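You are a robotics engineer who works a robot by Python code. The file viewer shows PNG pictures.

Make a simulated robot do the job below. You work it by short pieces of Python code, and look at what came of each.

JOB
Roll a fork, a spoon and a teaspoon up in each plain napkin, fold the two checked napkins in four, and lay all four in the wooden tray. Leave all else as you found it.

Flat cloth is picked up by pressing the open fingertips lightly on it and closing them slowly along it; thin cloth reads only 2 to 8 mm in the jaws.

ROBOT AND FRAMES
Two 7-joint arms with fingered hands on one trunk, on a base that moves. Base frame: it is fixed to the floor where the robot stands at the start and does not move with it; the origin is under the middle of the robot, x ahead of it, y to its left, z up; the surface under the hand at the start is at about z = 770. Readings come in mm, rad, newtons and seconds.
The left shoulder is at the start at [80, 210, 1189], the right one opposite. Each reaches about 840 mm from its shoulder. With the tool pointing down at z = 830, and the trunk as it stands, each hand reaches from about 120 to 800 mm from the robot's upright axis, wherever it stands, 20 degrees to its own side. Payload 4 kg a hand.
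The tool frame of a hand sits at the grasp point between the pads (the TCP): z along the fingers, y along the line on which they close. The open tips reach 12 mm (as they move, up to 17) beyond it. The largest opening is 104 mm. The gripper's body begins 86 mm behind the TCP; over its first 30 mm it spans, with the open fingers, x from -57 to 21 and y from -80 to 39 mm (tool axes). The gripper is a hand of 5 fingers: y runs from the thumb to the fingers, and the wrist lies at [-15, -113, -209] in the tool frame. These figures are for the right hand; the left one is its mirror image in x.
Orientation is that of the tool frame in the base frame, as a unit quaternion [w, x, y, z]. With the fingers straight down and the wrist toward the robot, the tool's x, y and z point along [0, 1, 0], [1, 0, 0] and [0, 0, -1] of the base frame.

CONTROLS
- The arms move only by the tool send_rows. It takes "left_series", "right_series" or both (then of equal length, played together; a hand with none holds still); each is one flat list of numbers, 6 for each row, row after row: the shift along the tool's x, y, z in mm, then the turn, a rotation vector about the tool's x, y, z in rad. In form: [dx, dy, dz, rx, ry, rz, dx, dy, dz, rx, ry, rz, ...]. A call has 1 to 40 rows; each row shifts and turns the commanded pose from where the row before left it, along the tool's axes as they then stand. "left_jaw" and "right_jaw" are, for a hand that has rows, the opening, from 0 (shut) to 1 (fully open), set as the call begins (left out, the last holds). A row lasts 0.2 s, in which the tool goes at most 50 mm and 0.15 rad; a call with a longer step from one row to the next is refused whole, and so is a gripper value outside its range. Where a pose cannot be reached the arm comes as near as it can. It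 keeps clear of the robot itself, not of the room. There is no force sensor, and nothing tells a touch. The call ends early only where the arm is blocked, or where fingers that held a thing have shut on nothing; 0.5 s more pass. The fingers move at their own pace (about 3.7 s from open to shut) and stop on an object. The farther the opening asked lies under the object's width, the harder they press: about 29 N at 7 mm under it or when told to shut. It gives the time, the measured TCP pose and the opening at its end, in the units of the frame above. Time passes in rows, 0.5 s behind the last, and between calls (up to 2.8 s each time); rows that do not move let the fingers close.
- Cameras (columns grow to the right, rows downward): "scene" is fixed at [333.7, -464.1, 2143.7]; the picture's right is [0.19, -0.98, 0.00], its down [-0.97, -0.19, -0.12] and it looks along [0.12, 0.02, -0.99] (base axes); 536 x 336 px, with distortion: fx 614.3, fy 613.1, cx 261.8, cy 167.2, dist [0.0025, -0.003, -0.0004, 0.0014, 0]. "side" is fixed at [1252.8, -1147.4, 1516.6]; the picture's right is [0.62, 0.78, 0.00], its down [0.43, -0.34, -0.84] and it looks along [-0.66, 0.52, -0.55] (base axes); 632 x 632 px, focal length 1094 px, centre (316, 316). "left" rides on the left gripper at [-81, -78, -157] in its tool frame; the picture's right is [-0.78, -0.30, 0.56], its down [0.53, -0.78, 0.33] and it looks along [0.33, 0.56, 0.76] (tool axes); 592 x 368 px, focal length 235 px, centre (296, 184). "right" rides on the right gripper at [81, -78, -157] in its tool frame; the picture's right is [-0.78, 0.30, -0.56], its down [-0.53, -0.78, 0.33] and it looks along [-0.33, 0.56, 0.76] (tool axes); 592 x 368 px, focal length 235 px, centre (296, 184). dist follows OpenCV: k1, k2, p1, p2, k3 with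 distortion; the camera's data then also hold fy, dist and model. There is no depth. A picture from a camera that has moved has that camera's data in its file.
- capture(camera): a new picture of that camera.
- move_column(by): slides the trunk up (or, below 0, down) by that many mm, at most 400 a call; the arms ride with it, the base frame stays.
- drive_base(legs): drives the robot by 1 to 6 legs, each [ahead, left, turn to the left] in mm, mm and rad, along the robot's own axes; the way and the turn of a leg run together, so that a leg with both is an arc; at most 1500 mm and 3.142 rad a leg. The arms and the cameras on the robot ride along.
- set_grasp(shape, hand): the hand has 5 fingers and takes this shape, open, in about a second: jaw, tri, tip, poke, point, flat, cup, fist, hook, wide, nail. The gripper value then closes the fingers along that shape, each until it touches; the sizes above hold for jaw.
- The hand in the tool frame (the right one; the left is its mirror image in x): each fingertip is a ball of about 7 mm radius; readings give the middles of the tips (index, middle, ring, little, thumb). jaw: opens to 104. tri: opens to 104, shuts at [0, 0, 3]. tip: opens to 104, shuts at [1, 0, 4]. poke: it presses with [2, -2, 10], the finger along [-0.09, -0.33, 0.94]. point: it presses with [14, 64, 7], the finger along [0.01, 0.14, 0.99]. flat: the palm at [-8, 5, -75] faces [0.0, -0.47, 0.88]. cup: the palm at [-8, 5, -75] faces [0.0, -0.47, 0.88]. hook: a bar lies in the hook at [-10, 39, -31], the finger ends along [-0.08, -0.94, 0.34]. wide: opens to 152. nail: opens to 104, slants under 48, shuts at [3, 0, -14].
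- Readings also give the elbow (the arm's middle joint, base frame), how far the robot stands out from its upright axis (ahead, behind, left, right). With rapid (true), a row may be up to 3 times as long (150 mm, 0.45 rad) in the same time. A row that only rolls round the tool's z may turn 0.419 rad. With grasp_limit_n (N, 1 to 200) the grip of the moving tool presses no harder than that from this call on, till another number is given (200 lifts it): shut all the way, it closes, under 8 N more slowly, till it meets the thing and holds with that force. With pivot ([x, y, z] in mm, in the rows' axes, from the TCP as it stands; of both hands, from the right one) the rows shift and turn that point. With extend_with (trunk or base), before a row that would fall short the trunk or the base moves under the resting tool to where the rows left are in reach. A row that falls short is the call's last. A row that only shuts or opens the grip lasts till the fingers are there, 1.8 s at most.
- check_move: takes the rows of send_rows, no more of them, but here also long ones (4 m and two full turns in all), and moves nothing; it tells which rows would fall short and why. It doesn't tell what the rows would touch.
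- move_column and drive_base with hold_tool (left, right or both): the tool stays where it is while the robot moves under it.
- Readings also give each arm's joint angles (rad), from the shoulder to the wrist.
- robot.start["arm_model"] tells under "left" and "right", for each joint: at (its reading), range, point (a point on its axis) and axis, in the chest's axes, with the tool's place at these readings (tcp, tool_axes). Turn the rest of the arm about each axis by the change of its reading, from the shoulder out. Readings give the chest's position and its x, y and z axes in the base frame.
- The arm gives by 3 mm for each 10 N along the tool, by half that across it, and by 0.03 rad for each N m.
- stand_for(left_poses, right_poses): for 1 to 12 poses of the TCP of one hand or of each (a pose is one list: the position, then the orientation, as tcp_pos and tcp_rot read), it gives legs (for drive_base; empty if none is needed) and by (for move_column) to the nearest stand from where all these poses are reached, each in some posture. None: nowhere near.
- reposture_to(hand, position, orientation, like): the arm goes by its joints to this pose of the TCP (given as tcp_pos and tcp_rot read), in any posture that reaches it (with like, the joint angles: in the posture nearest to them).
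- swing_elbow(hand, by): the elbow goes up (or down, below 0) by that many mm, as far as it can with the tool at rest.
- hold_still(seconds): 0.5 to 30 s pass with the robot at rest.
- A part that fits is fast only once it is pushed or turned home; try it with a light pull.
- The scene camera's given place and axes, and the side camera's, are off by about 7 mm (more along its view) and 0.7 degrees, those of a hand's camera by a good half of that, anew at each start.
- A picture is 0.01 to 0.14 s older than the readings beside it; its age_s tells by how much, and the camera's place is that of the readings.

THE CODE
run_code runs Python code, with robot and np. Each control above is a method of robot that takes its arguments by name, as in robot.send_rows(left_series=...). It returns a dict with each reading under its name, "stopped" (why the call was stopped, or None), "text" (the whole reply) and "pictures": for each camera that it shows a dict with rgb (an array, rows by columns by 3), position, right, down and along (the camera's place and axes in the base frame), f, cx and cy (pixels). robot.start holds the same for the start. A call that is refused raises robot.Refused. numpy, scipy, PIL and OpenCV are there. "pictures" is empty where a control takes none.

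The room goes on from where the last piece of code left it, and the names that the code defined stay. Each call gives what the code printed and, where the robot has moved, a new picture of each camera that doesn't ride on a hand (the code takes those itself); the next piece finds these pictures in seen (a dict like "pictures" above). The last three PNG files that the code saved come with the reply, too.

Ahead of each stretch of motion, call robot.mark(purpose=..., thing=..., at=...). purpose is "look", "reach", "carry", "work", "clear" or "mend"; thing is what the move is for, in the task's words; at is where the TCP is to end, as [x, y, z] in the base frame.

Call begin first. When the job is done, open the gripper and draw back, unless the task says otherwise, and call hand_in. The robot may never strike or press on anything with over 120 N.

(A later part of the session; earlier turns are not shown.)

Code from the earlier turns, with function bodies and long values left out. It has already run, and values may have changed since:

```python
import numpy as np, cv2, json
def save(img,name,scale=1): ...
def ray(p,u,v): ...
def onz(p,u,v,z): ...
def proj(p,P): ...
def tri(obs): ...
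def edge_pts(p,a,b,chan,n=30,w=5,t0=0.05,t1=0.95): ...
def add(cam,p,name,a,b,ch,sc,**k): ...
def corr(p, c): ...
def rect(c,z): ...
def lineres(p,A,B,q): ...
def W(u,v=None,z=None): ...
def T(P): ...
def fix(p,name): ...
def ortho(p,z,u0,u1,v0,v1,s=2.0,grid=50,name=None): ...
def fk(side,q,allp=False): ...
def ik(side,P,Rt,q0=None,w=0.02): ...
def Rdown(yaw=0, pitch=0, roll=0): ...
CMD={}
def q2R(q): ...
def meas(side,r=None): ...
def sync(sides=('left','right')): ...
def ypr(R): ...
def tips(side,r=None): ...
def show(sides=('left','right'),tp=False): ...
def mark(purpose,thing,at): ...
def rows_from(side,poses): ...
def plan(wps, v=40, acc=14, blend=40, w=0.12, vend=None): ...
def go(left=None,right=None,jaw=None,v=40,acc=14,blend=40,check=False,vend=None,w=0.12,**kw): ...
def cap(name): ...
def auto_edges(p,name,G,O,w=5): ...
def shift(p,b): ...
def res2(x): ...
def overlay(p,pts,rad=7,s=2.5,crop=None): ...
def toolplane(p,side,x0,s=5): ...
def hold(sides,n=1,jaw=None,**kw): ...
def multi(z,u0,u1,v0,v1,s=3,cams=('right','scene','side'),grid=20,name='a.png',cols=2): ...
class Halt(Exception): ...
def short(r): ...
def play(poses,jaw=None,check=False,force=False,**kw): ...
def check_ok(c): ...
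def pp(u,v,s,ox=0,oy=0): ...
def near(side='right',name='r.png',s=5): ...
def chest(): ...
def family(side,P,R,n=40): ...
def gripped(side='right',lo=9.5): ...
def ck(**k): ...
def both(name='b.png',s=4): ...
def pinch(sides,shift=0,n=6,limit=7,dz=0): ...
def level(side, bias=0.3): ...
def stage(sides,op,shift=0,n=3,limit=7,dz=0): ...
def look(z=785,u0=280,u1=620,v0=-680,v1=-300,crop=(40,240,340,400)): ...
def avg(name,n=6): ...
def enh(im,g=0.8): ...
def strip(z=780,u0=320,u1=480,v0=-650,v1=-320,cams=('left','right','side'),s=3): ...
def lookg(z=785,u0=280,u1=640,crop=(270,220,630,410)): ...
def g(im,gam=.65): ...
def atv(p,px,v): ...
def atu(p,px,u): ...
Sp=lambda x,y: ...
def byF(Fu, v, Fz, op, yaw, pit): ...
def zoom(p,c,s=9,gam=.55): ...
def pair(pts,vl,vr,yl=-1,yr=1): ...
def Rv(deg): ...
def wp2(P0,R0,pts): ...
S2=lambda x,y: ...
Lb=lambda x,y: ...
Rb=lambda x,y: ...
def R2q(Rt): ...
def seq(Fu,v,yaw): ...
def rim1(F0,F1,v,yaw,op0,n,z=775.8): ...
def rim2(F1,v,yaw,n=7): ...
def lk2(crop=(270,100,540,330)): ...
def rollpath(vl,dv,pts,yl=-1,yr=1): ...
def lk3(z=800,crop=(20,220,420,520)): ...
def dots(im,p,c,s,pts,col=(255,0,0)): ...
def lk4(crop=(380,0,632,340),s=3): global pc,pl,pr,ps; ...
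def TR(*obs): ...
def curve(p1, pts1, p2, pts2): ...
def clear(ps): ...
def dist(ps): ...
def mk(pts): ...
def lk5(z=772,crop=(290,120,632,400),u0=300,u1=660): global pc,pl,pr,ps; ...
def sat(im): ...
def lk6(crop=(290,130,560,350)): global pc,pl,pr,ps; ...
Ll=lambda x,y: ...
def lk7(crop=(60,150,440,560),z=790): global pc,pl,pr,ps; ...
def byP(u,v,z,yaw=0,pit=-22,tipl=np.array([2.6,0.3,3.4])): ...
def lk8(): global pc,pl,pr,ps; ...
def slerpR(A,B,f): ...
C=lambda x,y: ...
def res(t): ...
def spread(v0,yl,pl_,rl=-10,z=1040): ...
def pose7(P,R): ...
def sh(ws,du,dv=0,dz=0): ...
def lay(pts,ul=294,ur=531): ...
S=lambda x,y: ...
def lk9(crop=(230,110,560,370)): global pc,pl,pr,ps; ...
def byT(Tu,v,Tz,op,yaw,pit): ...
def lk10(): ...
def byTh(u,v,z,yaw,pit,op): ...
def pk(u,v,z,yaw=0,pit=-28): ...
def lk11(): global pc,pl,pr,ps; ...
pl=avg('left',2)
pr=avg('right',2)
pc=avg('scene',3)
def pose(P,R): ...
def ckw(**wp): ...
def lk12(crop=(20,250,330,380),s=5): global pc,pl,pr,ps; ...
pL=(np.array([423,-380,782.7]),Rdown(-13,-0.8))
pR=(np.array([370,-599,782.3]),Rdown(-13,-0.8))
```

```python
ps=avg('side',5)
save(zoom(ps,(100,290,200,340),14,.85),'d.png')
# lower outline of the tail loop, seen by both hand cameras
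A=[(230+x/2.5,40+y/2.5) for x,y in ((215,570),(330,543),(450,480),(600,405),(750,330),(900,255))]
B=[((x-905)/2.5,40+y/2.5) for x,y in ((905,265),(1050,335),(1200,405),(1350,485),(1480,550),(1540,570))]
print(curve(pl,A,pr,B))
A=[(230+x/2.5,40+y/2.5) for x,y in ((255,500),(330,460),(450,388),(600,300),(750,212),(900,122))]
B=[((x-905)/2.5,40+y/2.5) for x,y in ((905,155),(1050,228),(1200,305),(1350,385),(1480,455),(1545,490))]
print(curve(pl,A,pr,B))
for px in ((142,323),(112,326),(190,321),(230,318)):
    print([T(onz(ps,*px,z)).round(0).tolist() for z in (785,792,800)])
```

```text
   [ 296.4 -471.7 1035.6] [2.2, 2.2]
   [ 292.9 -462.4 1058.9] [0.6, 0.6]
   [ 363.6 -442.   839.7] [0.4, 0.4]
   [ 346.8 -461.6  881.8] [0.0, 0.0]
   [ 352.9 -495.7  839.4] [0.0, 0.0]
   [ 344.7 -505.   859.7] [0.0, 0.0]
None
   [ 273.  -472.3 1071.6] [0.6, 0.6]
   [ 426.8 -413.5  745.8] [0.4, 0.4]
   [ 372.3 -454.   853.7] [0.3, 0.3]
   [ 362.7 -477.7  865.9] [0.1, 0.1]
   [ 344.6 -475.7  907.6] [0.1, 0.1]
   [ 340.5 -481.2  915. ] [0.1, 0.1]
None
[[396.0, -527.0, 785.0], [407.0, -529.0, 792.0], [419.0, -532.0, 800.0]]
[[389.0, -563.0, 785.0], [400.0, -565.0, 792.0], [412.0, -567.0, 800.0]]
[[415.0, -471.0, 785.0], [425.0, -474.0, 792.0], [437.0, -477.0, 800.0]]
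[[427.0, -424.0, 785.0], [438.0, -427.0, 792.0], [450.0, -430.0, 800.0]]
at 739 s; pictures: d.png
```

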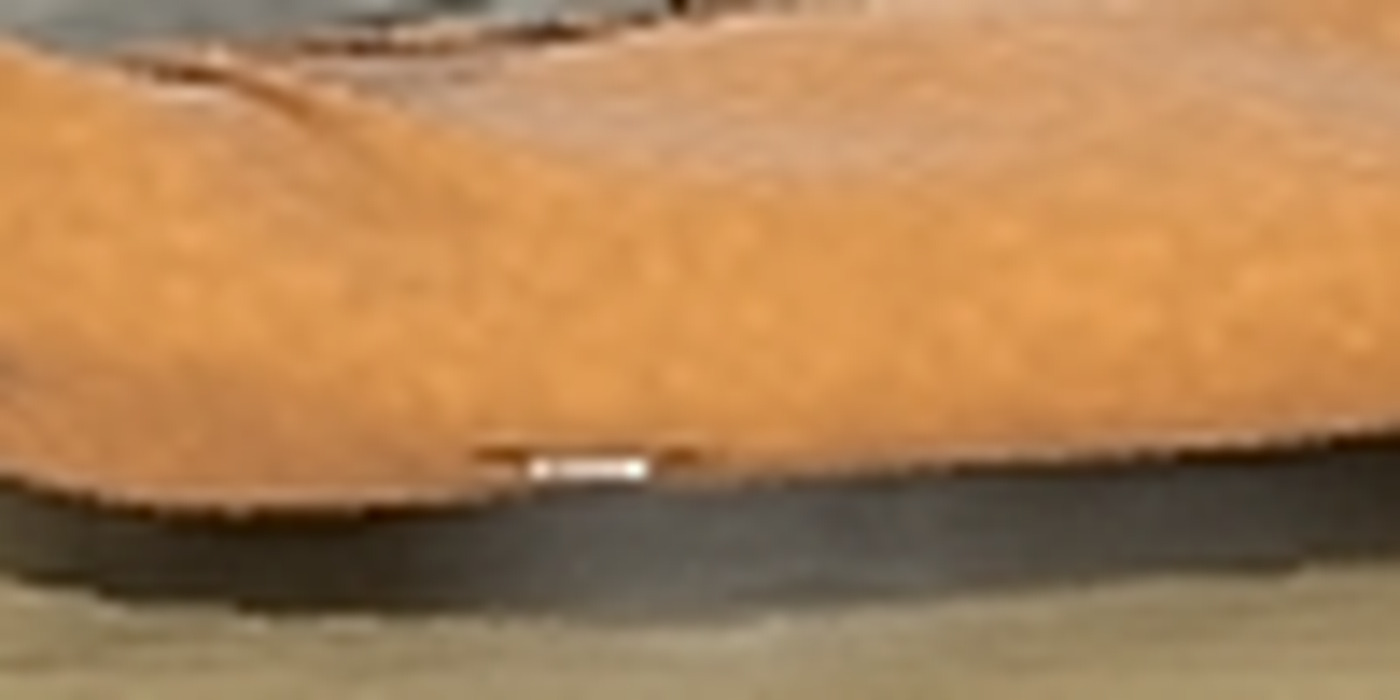

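```python
def duo(pts,half=112.8):
    L=[];R=[]
    for u,v,z,yaw,pit in pts:
        a=np.radians(yaw);d=np.array([-np.sin(a),np.cos(a),0])*half;c=np.array([u,v,z],float)
        L.append((c+d,Rdown(yaw-0.5,pit)));R.append((c-d,Rdown(yaw+0.5,pit)))
    return dict(left=L,right=R)
wp=duo([(450,-495,858,-10,-7),(600,-507,872,-3,-13),(720,-514,866,0,-18),(775,-514,852,0,-20)])
print(ck(**wp,v=22,acc=3,blend=60),clear(plan(wp,22,3,60)).min(),dist(plan(wp,22,3,60)))
mark('carry','orange roll',(775,-627,852))
try:
    go(**wp,v=22,acc=3,blend=60)
except Halt: pass
show(tp=True)
lk12((40,380,440,600),4)
ortho(pc,800,600,860,-720,-310,3,name='a.png',grid=20)
```

```text
(25, ['every row is in reach']) 16.0 [226. 226. 226. 226. 226. 226. 226. 225. 225. 225. 225. 225. 225. 225. 226. 226. 226. 226. 226. 226. 226. 226. 226. 226. 226.]
t 745.3 stopped None chest [  25. -322. 1189.]
  left [ 775.5 -401.8  851.7] [ -0.6 -19.8   0.2] err [ 0.5 -0.6 -0.3] [-0.1  0.2  0.2] open 0.0 q [-0.56  1.18  0.51  0.2  -1.26 -0.55  0.95]
    tool tips [[-5.7, 2.2, 3.6], [10.4, 3.4, 3.8], [26.7, -0.5, 1.0], [42.5, 1.8, -12.5], [0.8, -12.6, 3.0]]
    tips [[778.7, -407.6, 849.0], [780.0, -391.5, 849.3], [775.6, -375.1, 850.7], [773.3, -359.4, 864.2], [764.6, -400.9, 844.6]]
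  right [ 775.2 -626.9  851.3] [  0.4 -19.9   0.3] err [ 0.2 -0.1 -0.7] [-0.1  0.1  0.3] open 0.0 q [ 0.2   0.83  0.07  0.82  0.3  -0.69 -0.41]
    tool tips [[4.4, 2.8, 4.3], [-11.2, 3.6, 5.7], [-26.5, -0.6, -1.0], [-42.3, 2.7, -11.8], [0.2, -12.8, 4.1]]
    tips [[779.2, -622.4, 848.2], [780.6, -638.0, 847.1], [774.5, -653.4, 851.9], [774.1, -669.2, 863.1], [764.5, -626.7, 843.1]]
at 745 s; pictures: scene, side, b.png, d.png, a.png
```

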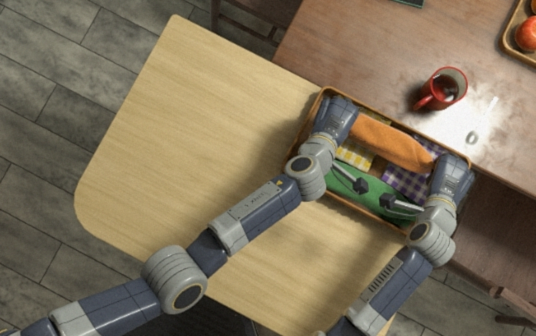

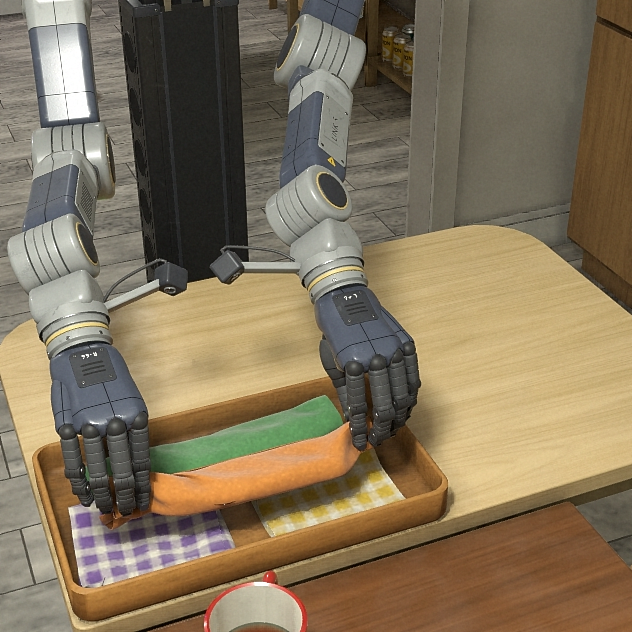

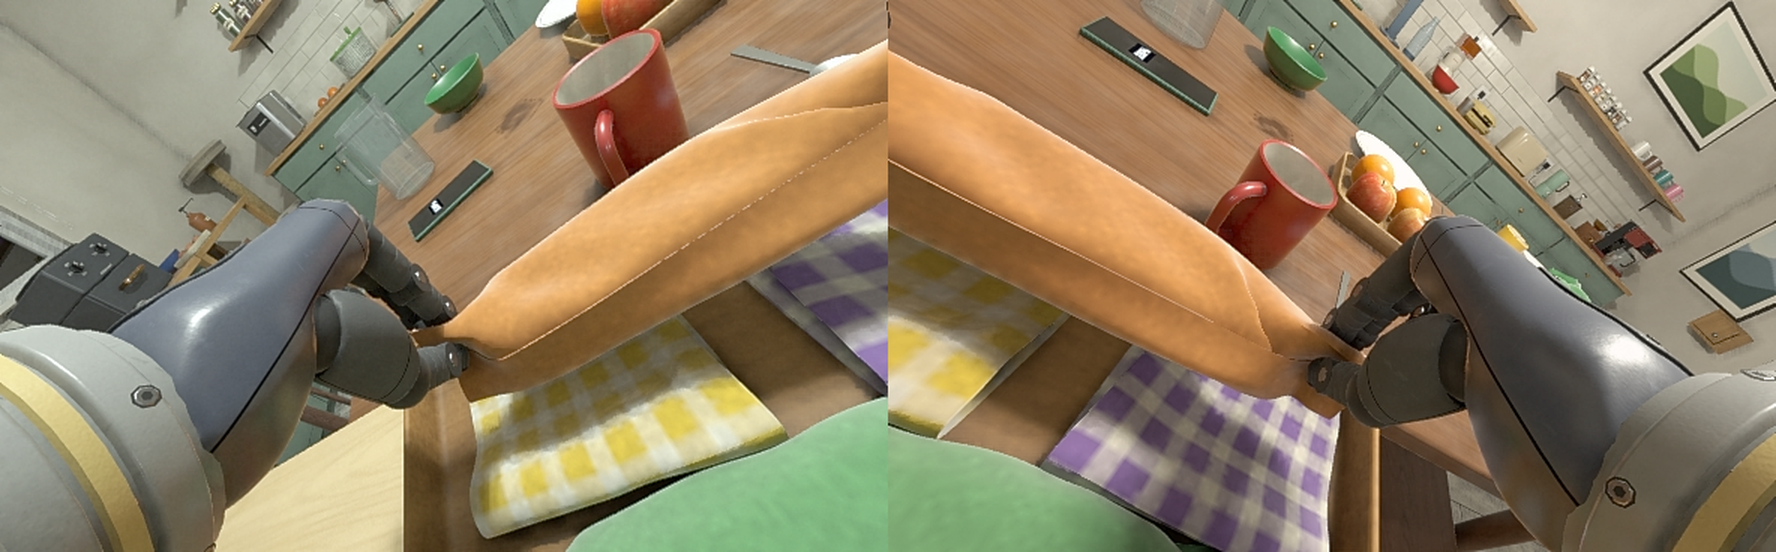

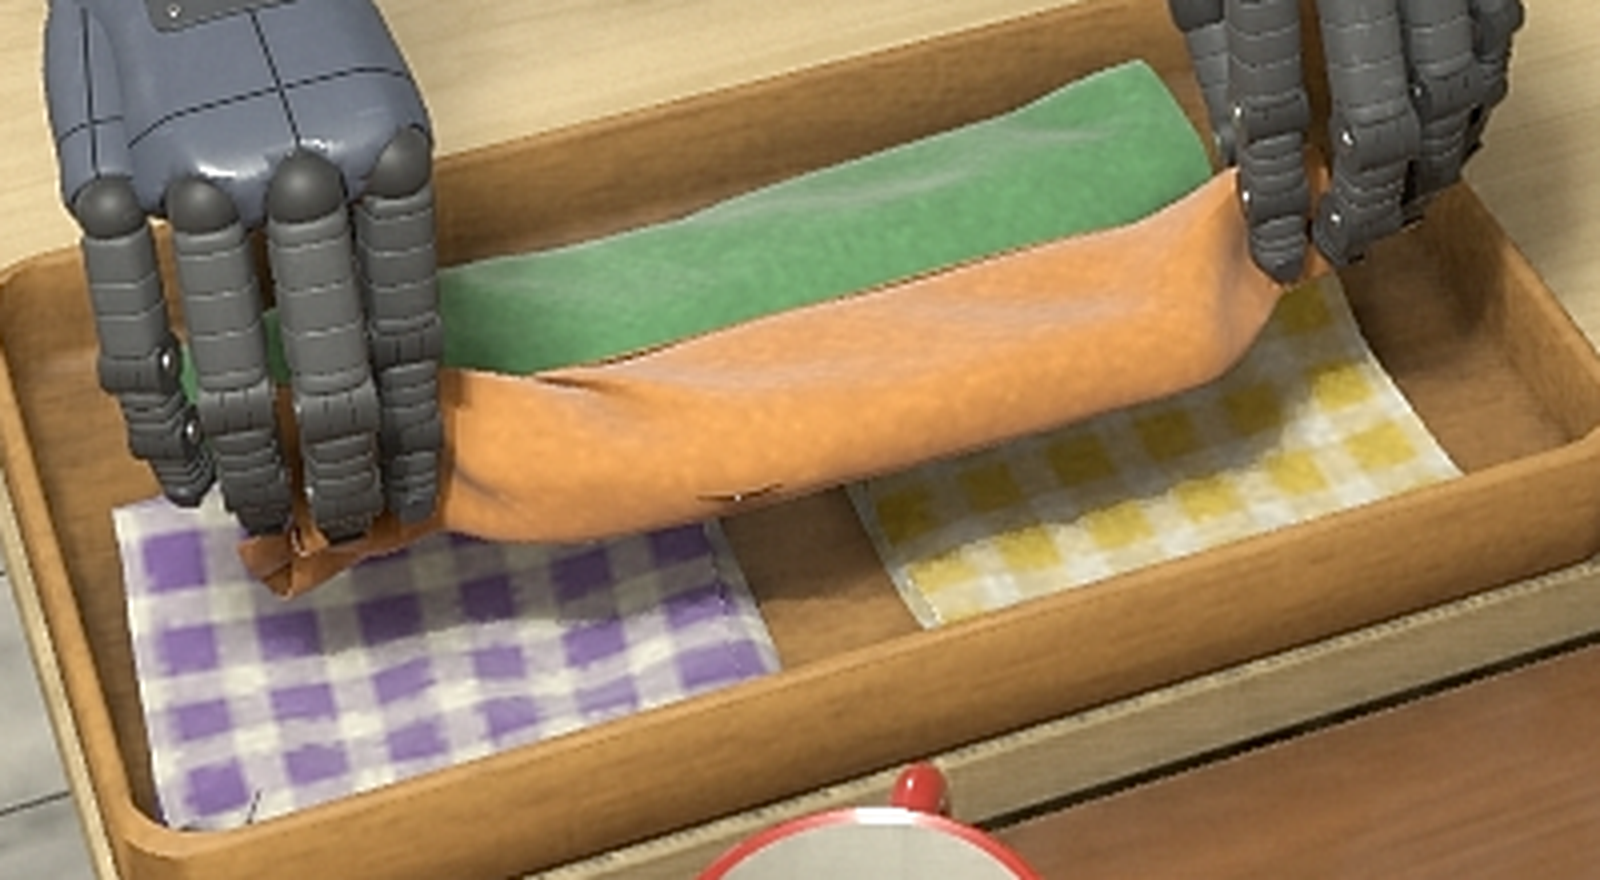

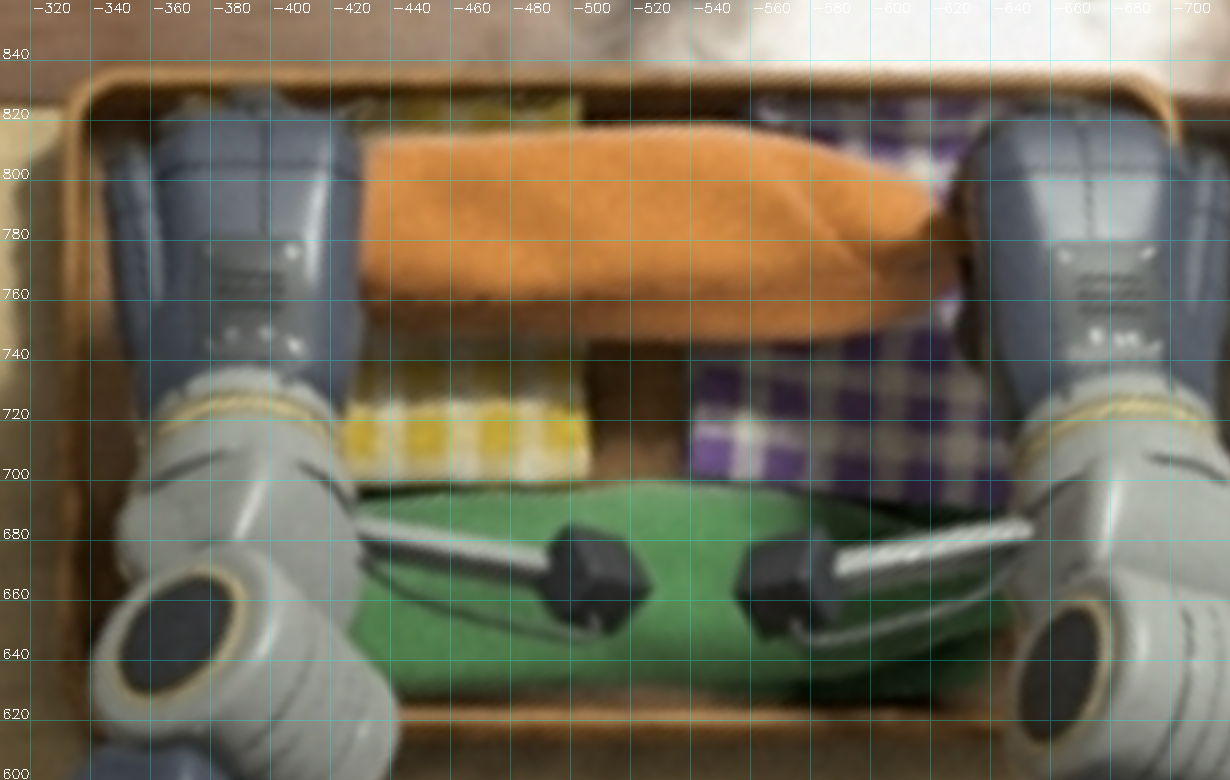

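```python
wp=duo([(773,-514,828,0,-20),(758,-514,813,0,-19),(740,-514,807,0,-17)])
print(ck(**wp,v=8,acc=3,blend=15),clear(plan(wp,8,3,15)).min())
mark('carry','orange roll',(740,-627,807))
try:
    go(**wp,v=8,acc=3,blend=15)
except Halt: pass
show(tp=True)
lk12((40,380,440,600),4)
ortho(pc,800,600,860,-720,-310,3,name='a.png',grid=20)
```

```text
(10, ['every row is in reach']) 18.0
t 747.8 stopped None chest [  24. -322. 1189.]
  left [ 740.  -400.8  807.5] [ -0.5 -17.3   0.2] err [-0.   0.4  0.5] [ 0.  -0.3  0.2] open 0.0 q [-0.64  1.03  0.55  0.37 -1.17 -0.56  0.87]
    tool tips [[-5.7, 2.2, 3.6], [10.4, 3.4, 3.8], [26.7, -0.5, 1.0], [42.5, 1.8, -12.5], [0.8, -12.6, 3.0]]
    tips [[743.1, -406.5, 804.7], [744.4, -390.4, 804.9], [740.0, -374.1, 806.5], [738.3, -358.3, 820.1], [728.8, -399.9, 800.9]]
  right [ 740.3 -626.6  807. ] [  0.5 -16.9   0. ] err [0.3 0.2 0. ] [0.  0.1 0. ] open 0.0 q [ 0.21  0.71  0.07  0.89  0.3  -0.7  -0.42]
    tool tips [[4.4, 2.8, 4.3], [-11.2, 3.6, 5.7], [-26.5, -0.6, -1.0], [-42.3, 2.7, -11.8], [0.2, -12.8, 4.1]]
    tips [[744.2, -622.2, 803.7], [745.5, -637.8, 802.6], [739.7, -653.1, 807.8], [739.8, -668.9, 819.1], [729.3, -626.5, 799.4]]
at 748 s; pictures: scene, side, b.png, d.png, a.png
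```

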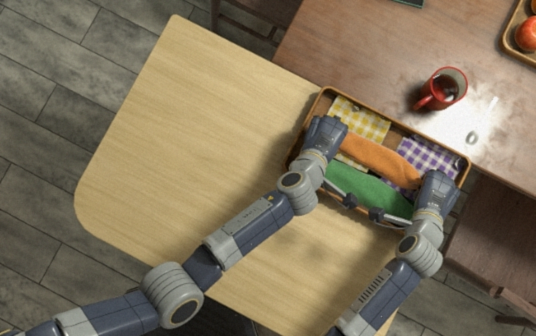

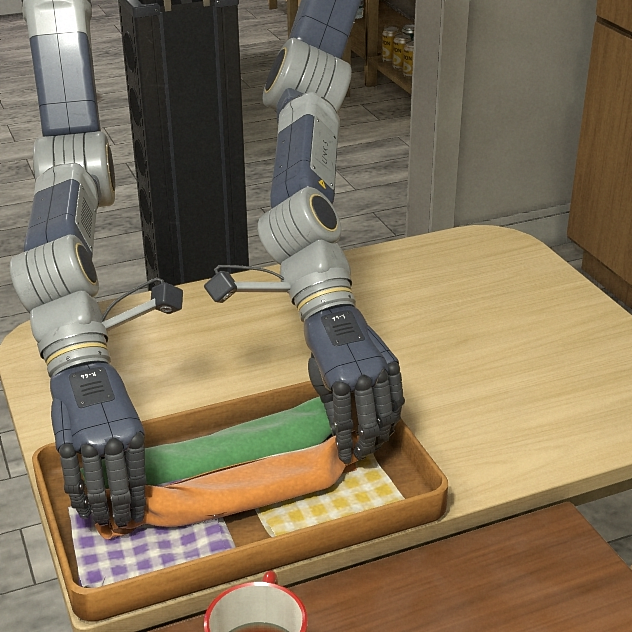

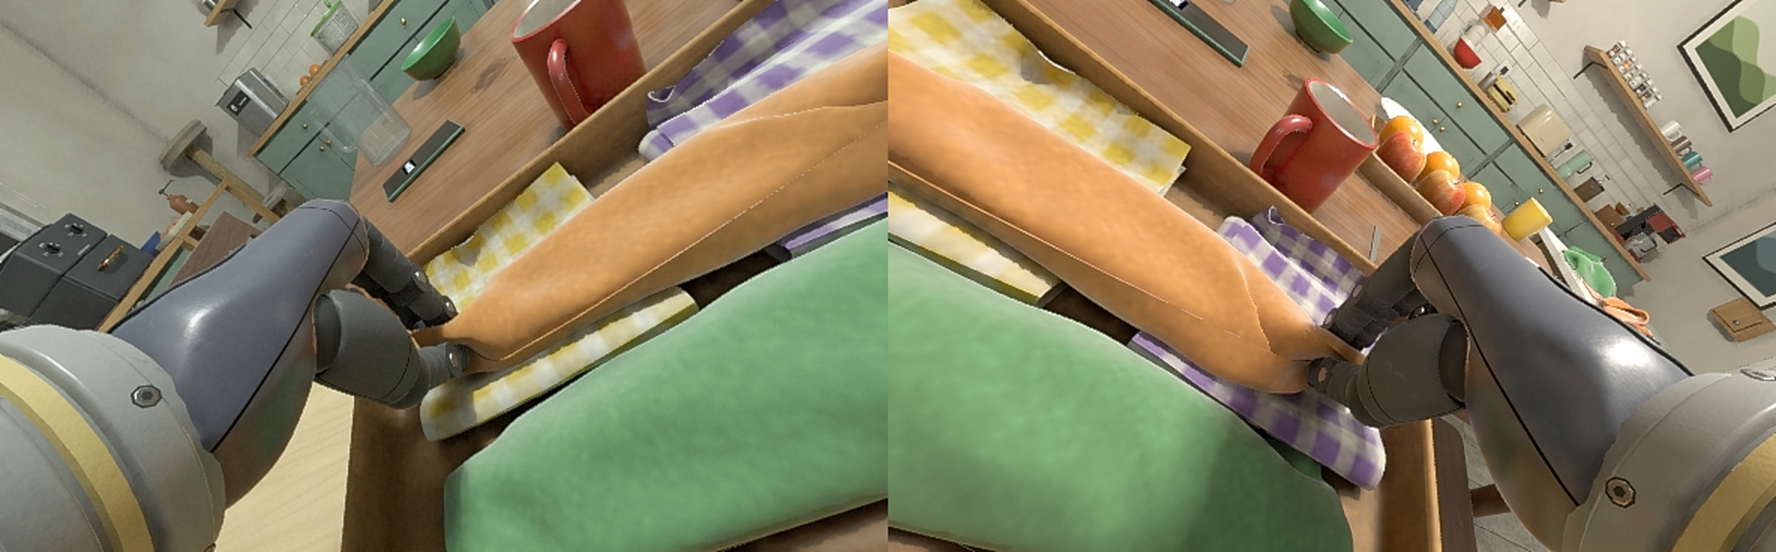

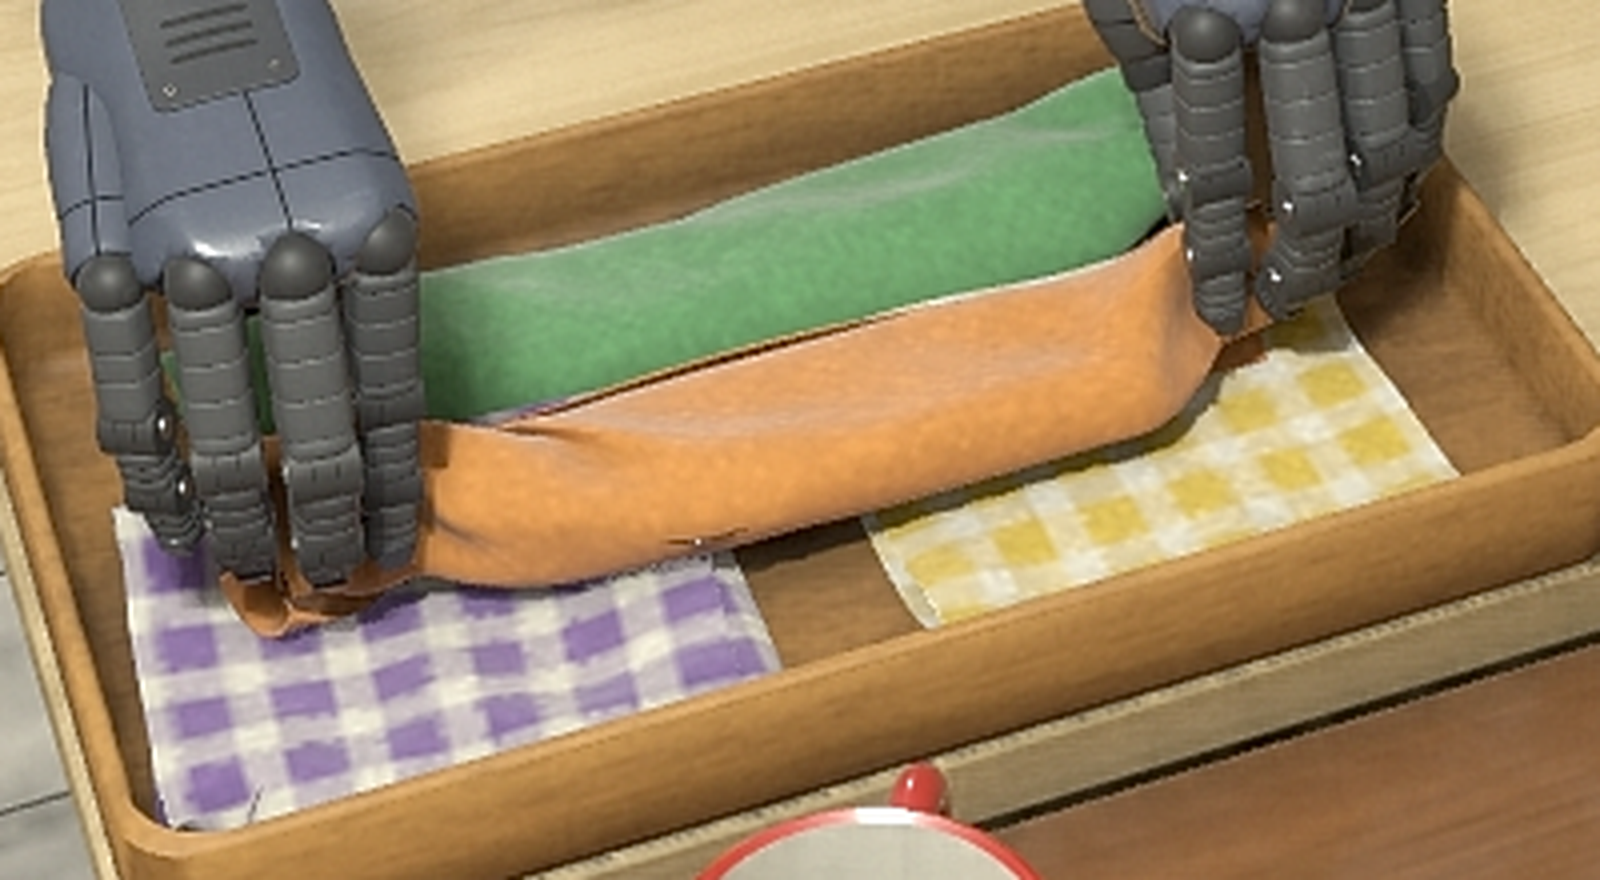

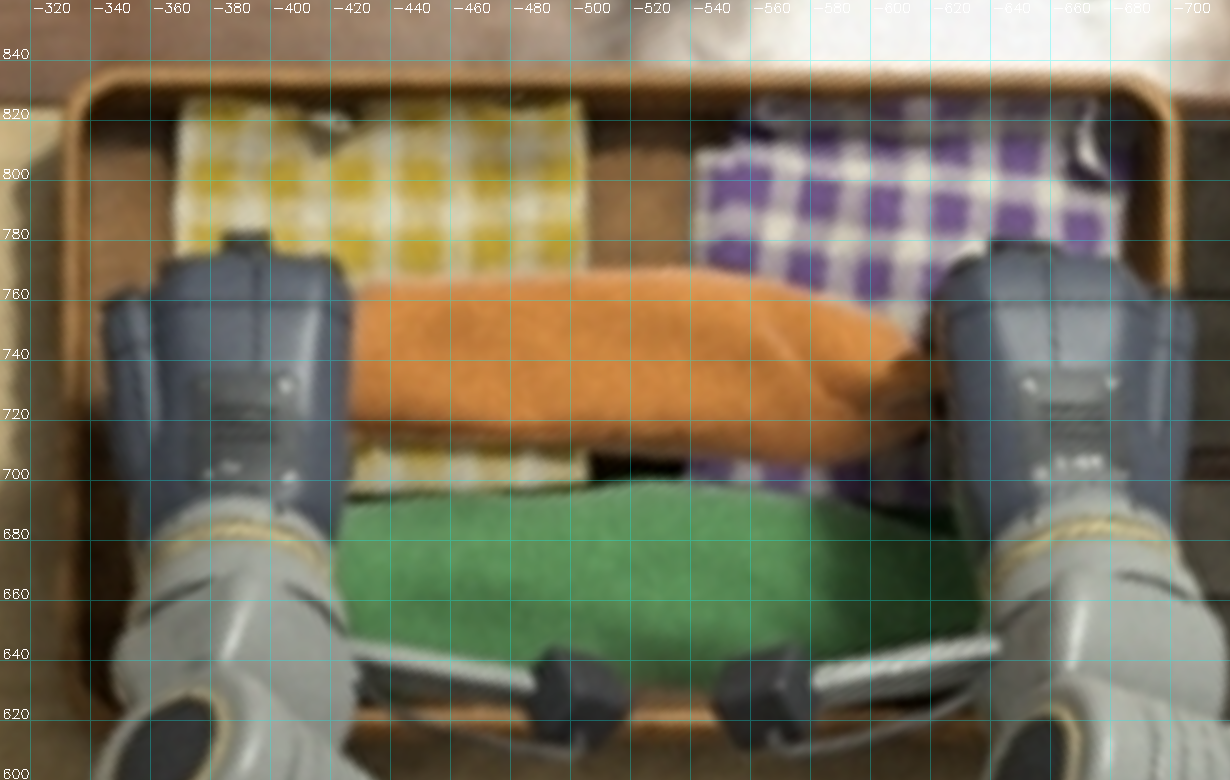

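```python
mark('carry','orange roll',(734,-627,802.5))
go(**duo([(734,-514,802.5,0,-14)],half=112.5),v=4,acc=3)
show(tp=True)
mark('clear','orange roll',(750,-627,806))
rows={}
for s in ('left','right'):
    P0,R0=CMD[s];d=R0[:,1]*(44/2+7.8-12.8)
    rows[s]=[(P0+d*f,R0) for f in (0.0,0.1,0.25,0.42,0.6,0.78,0.92,1,1)]
try:
    play(rows,jaw={'left':44,'right':44})
except Halt: sync()
show(tp=True)
lk12((40,380,440,600),4)
ortho(pc,800,600,860,-720,-310,3,name='a.png',grid=20)
```

```text
t 748.9 stopped None chest [  25. -322. 1189.]
  left [ 734.1 -401.3  802.9] [ -0.4 -14.1   0.3] err [0.1 0.2 0.4] [ 0.1 -0.1  0.3] open 0.0 q [-0.64  1.06  0.58  0.35 -1.12 -0.6   0.8 ]
    tool tips [[-5.7, 2.2, 3.6], [10.4, 3.4, 3.8], [26.7, -0.5, 1.0], [42.5, 1.8, -12.5], [0.8, -12.6, 3.0]]
    tips [[737.1, -407.0, 799.9], [738.4, -390.9, 800.1], [734.1, -374.6, 801.9], [733.1, -358.8, 815.6], [722.7, -400.4, 796.9]]
  right [ 734.4 -626.3  802.7] [  0.4 -13.8   0.4] err [0.4 0.2 0.2] [-0.1  0.2  0.4] open 0.0 q [ 0.21  0.72  0.06  0.88  0.26 -0.75 -0.39]
    tool tips [[4.4, 2.8, 4.3], [-11.2, 3.6, 5.7], [-26.5, -0.6, -1.0], [-42.3, 2.7, -11.8], [0.2, -12.8, 4.1]]
    tips [[738.1, -621.9, 799.2], [739.4, -637.5, 798.0], [733.8, -652.8, 803.4], [734.6, -668.7, 814.5], [723.0, -626.2, 795.7]]
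t 752.1 stopped None chest [  25. -322. 1189.]
  left [ 751.6 -401.9  806.9] [ -0.4 -14.1   0.3] err [ 1.1 -0.3  0.3] [ 0.1 -0.1  0.3] open 44.3 q [-0.55  1.17  0.5   0.12 -1.22 -0.56  0.97]
    tool tips [[-6.1, 28.4, 4.0], [11.0, 29.5, 3.9], [26.2, 30.4, 0.3], [42.5, 32.3, -12.3], [-0.6, -30.3, 2.9]]
    tips [[780.1, -408.2, 809.9], [781.3, -391.1, 810.3], [781.4, -375.9, 814.1], [780.2, -359.7, 826.9], [722.9, -402.3, 796.7]]
  right [ 751.  -626.2  806. ] [  0.4 -13.8   0.4] err [ 0.5  0.2 -0.6] [-0.1  0.2  0.4] open 43.7 q [ 0.21  0.79  0.06  0.79  0.26 -0.72 -0.39]
    tool tips [[6.5, 28.6, 4.0], [-11.5, 29.3, 4.3], [-26.4, 28.3, -0.3], [-42.7, 32.2, -12.3], [0.0, -29.6, 2.9]]
    tips [[779.7, -619.5, 809.0], [780.6, -637.5, 808.7], [778.7, -652.4, 812.9], [779.7, -668.8, 825.4], [723.0, -626.4, 796.1]]
at 752 s; pictures: scene, side, b.png, d.png, a.png
```

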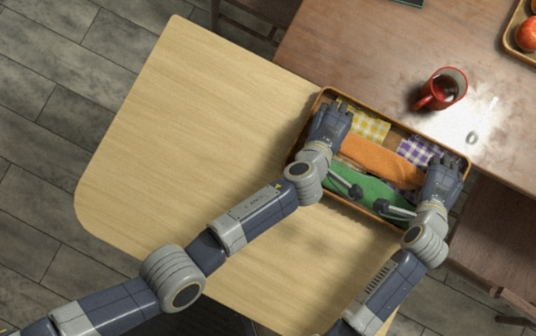

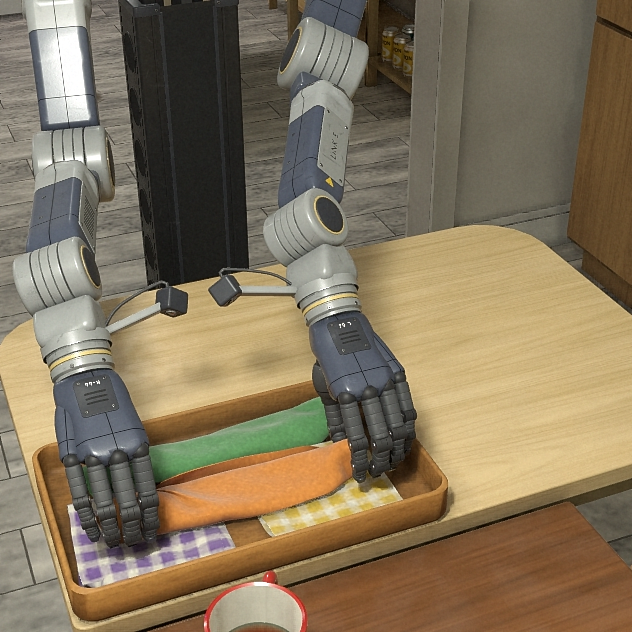

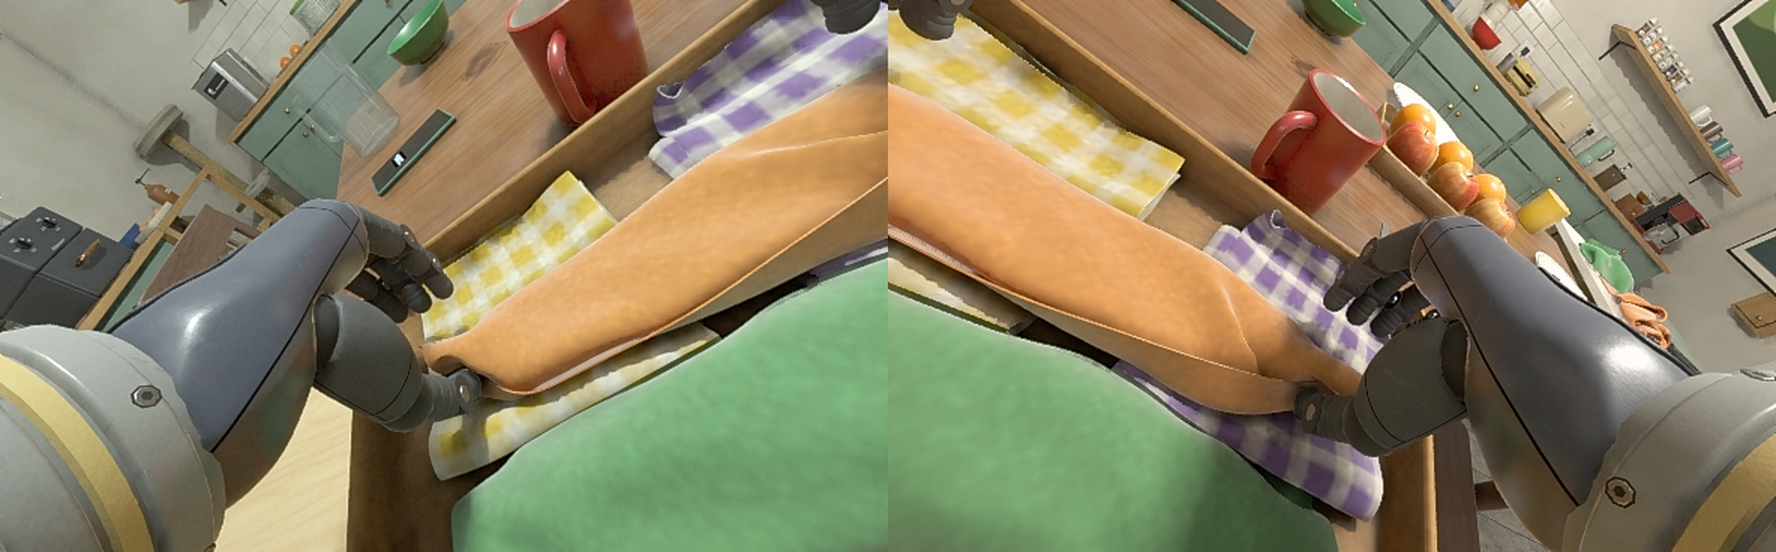

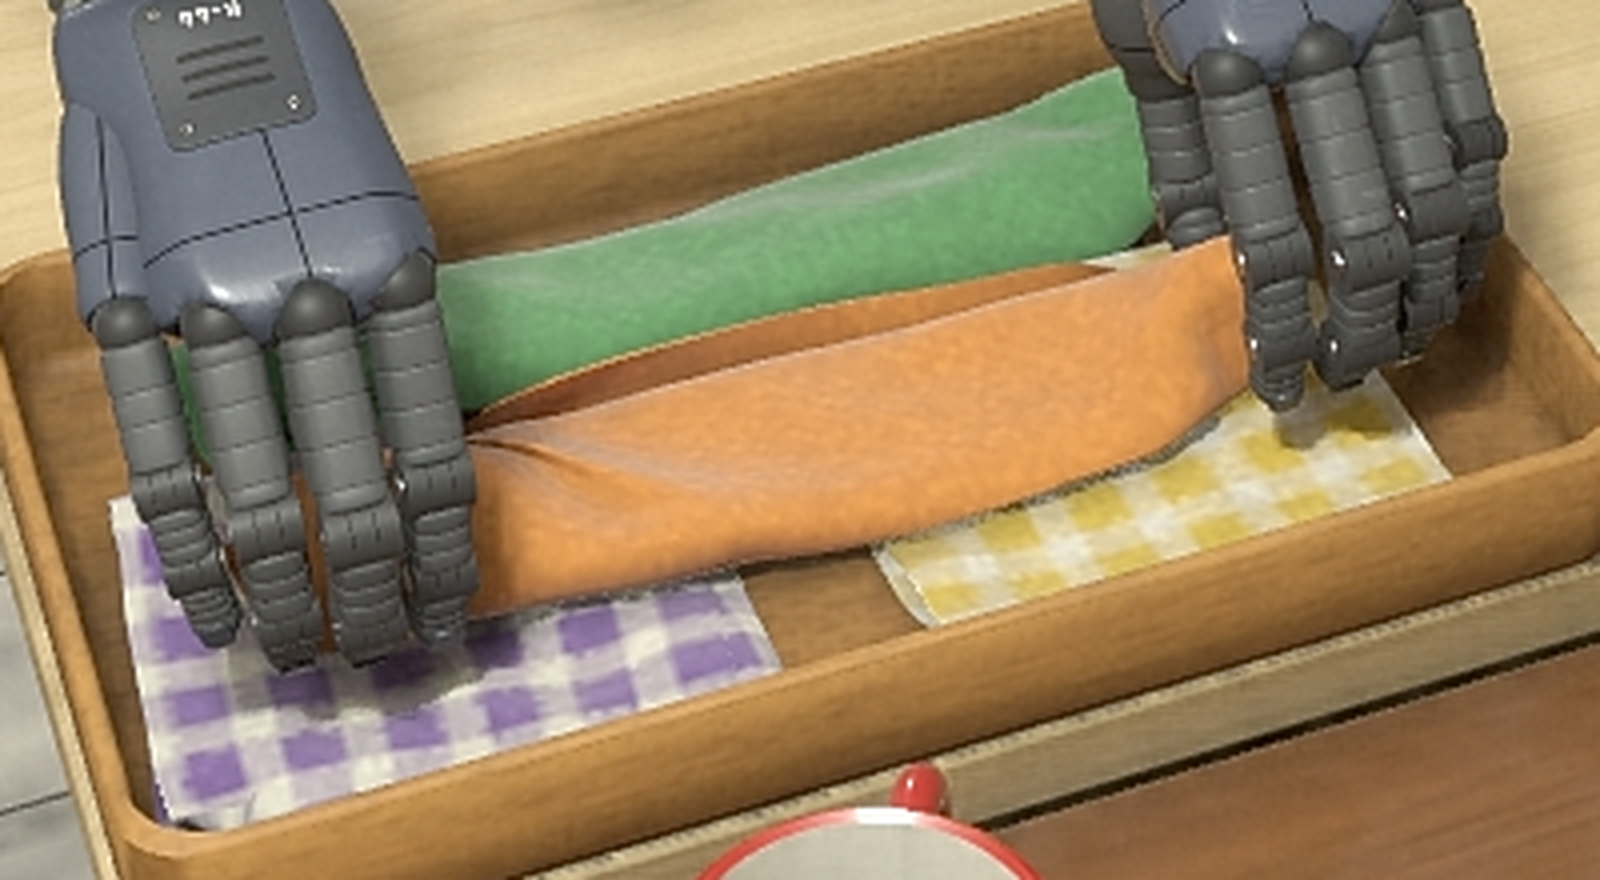

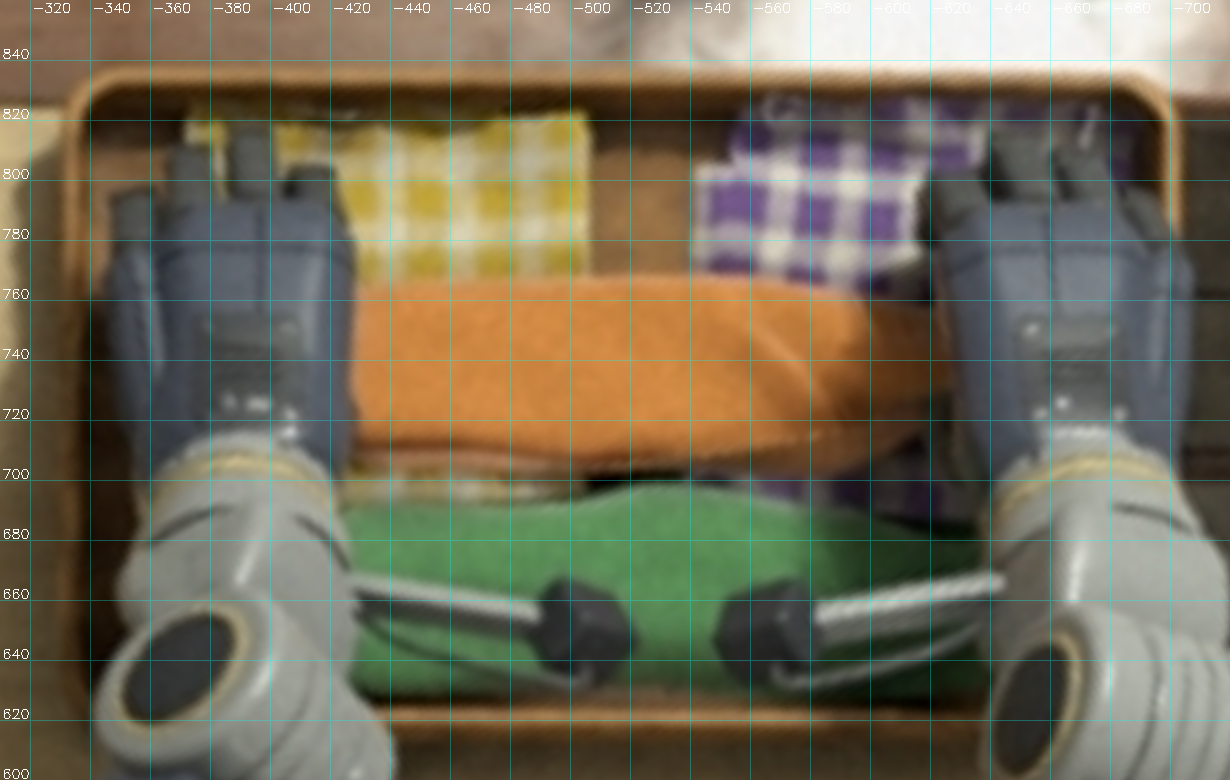

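```python
wl=[((748,-400,830),Rdown(-0.5,-15)),((720,-385,875),Rdown(-3,-18)),((560,-310,895),Rdown(-10,-18))]
wr=[((748,-628,830),Rdown(0.5,-15)),((720,-635,875),Rdown(1,-18)),((540,-650,895),Rdown(2,-18))]
print(ck(left=wl,right=wr,v=24,acc=3,blend=40),clear(plan(dict(left=wl,right=wr),24,3,40)).min())
mark('clear','orange roll',(540,-650,895))
go(left=wl,right=wr,v=24,acc=3,blend=40)
show()
lk12((20,350,460,620),4)
pc=avg('scene',4)
ortho(pc,795,600,860,-720,-310,3.5,name='a.png',grid=0)
```

```text
(18, ['every row is in reach']) 17.0
t 757.1 stopped None chest [  23. -322. 1190.]
  left [ 560.5 -310.   894.7] [ -9.7 -18.1   0.3] err [ 0.5 -0.  -0.3] [ 0.3 -0.1  0.3] open 44.2 q [-1.16  0.44  0.85  1.74 -0.39 -1.06  0.02]
  right [ 539.9 -650.5  895.1] [  2.2 -18.2   0.3] err [-0.1 -0.5  0.1] [ 0.2 -0.2  0.3] open 43.7 q [ 0.38  0.23  0.14  1.86  0.45 -1.25 -0.51]
at 757 s; pictures: scene, side, b.png, d.png, a.png
```

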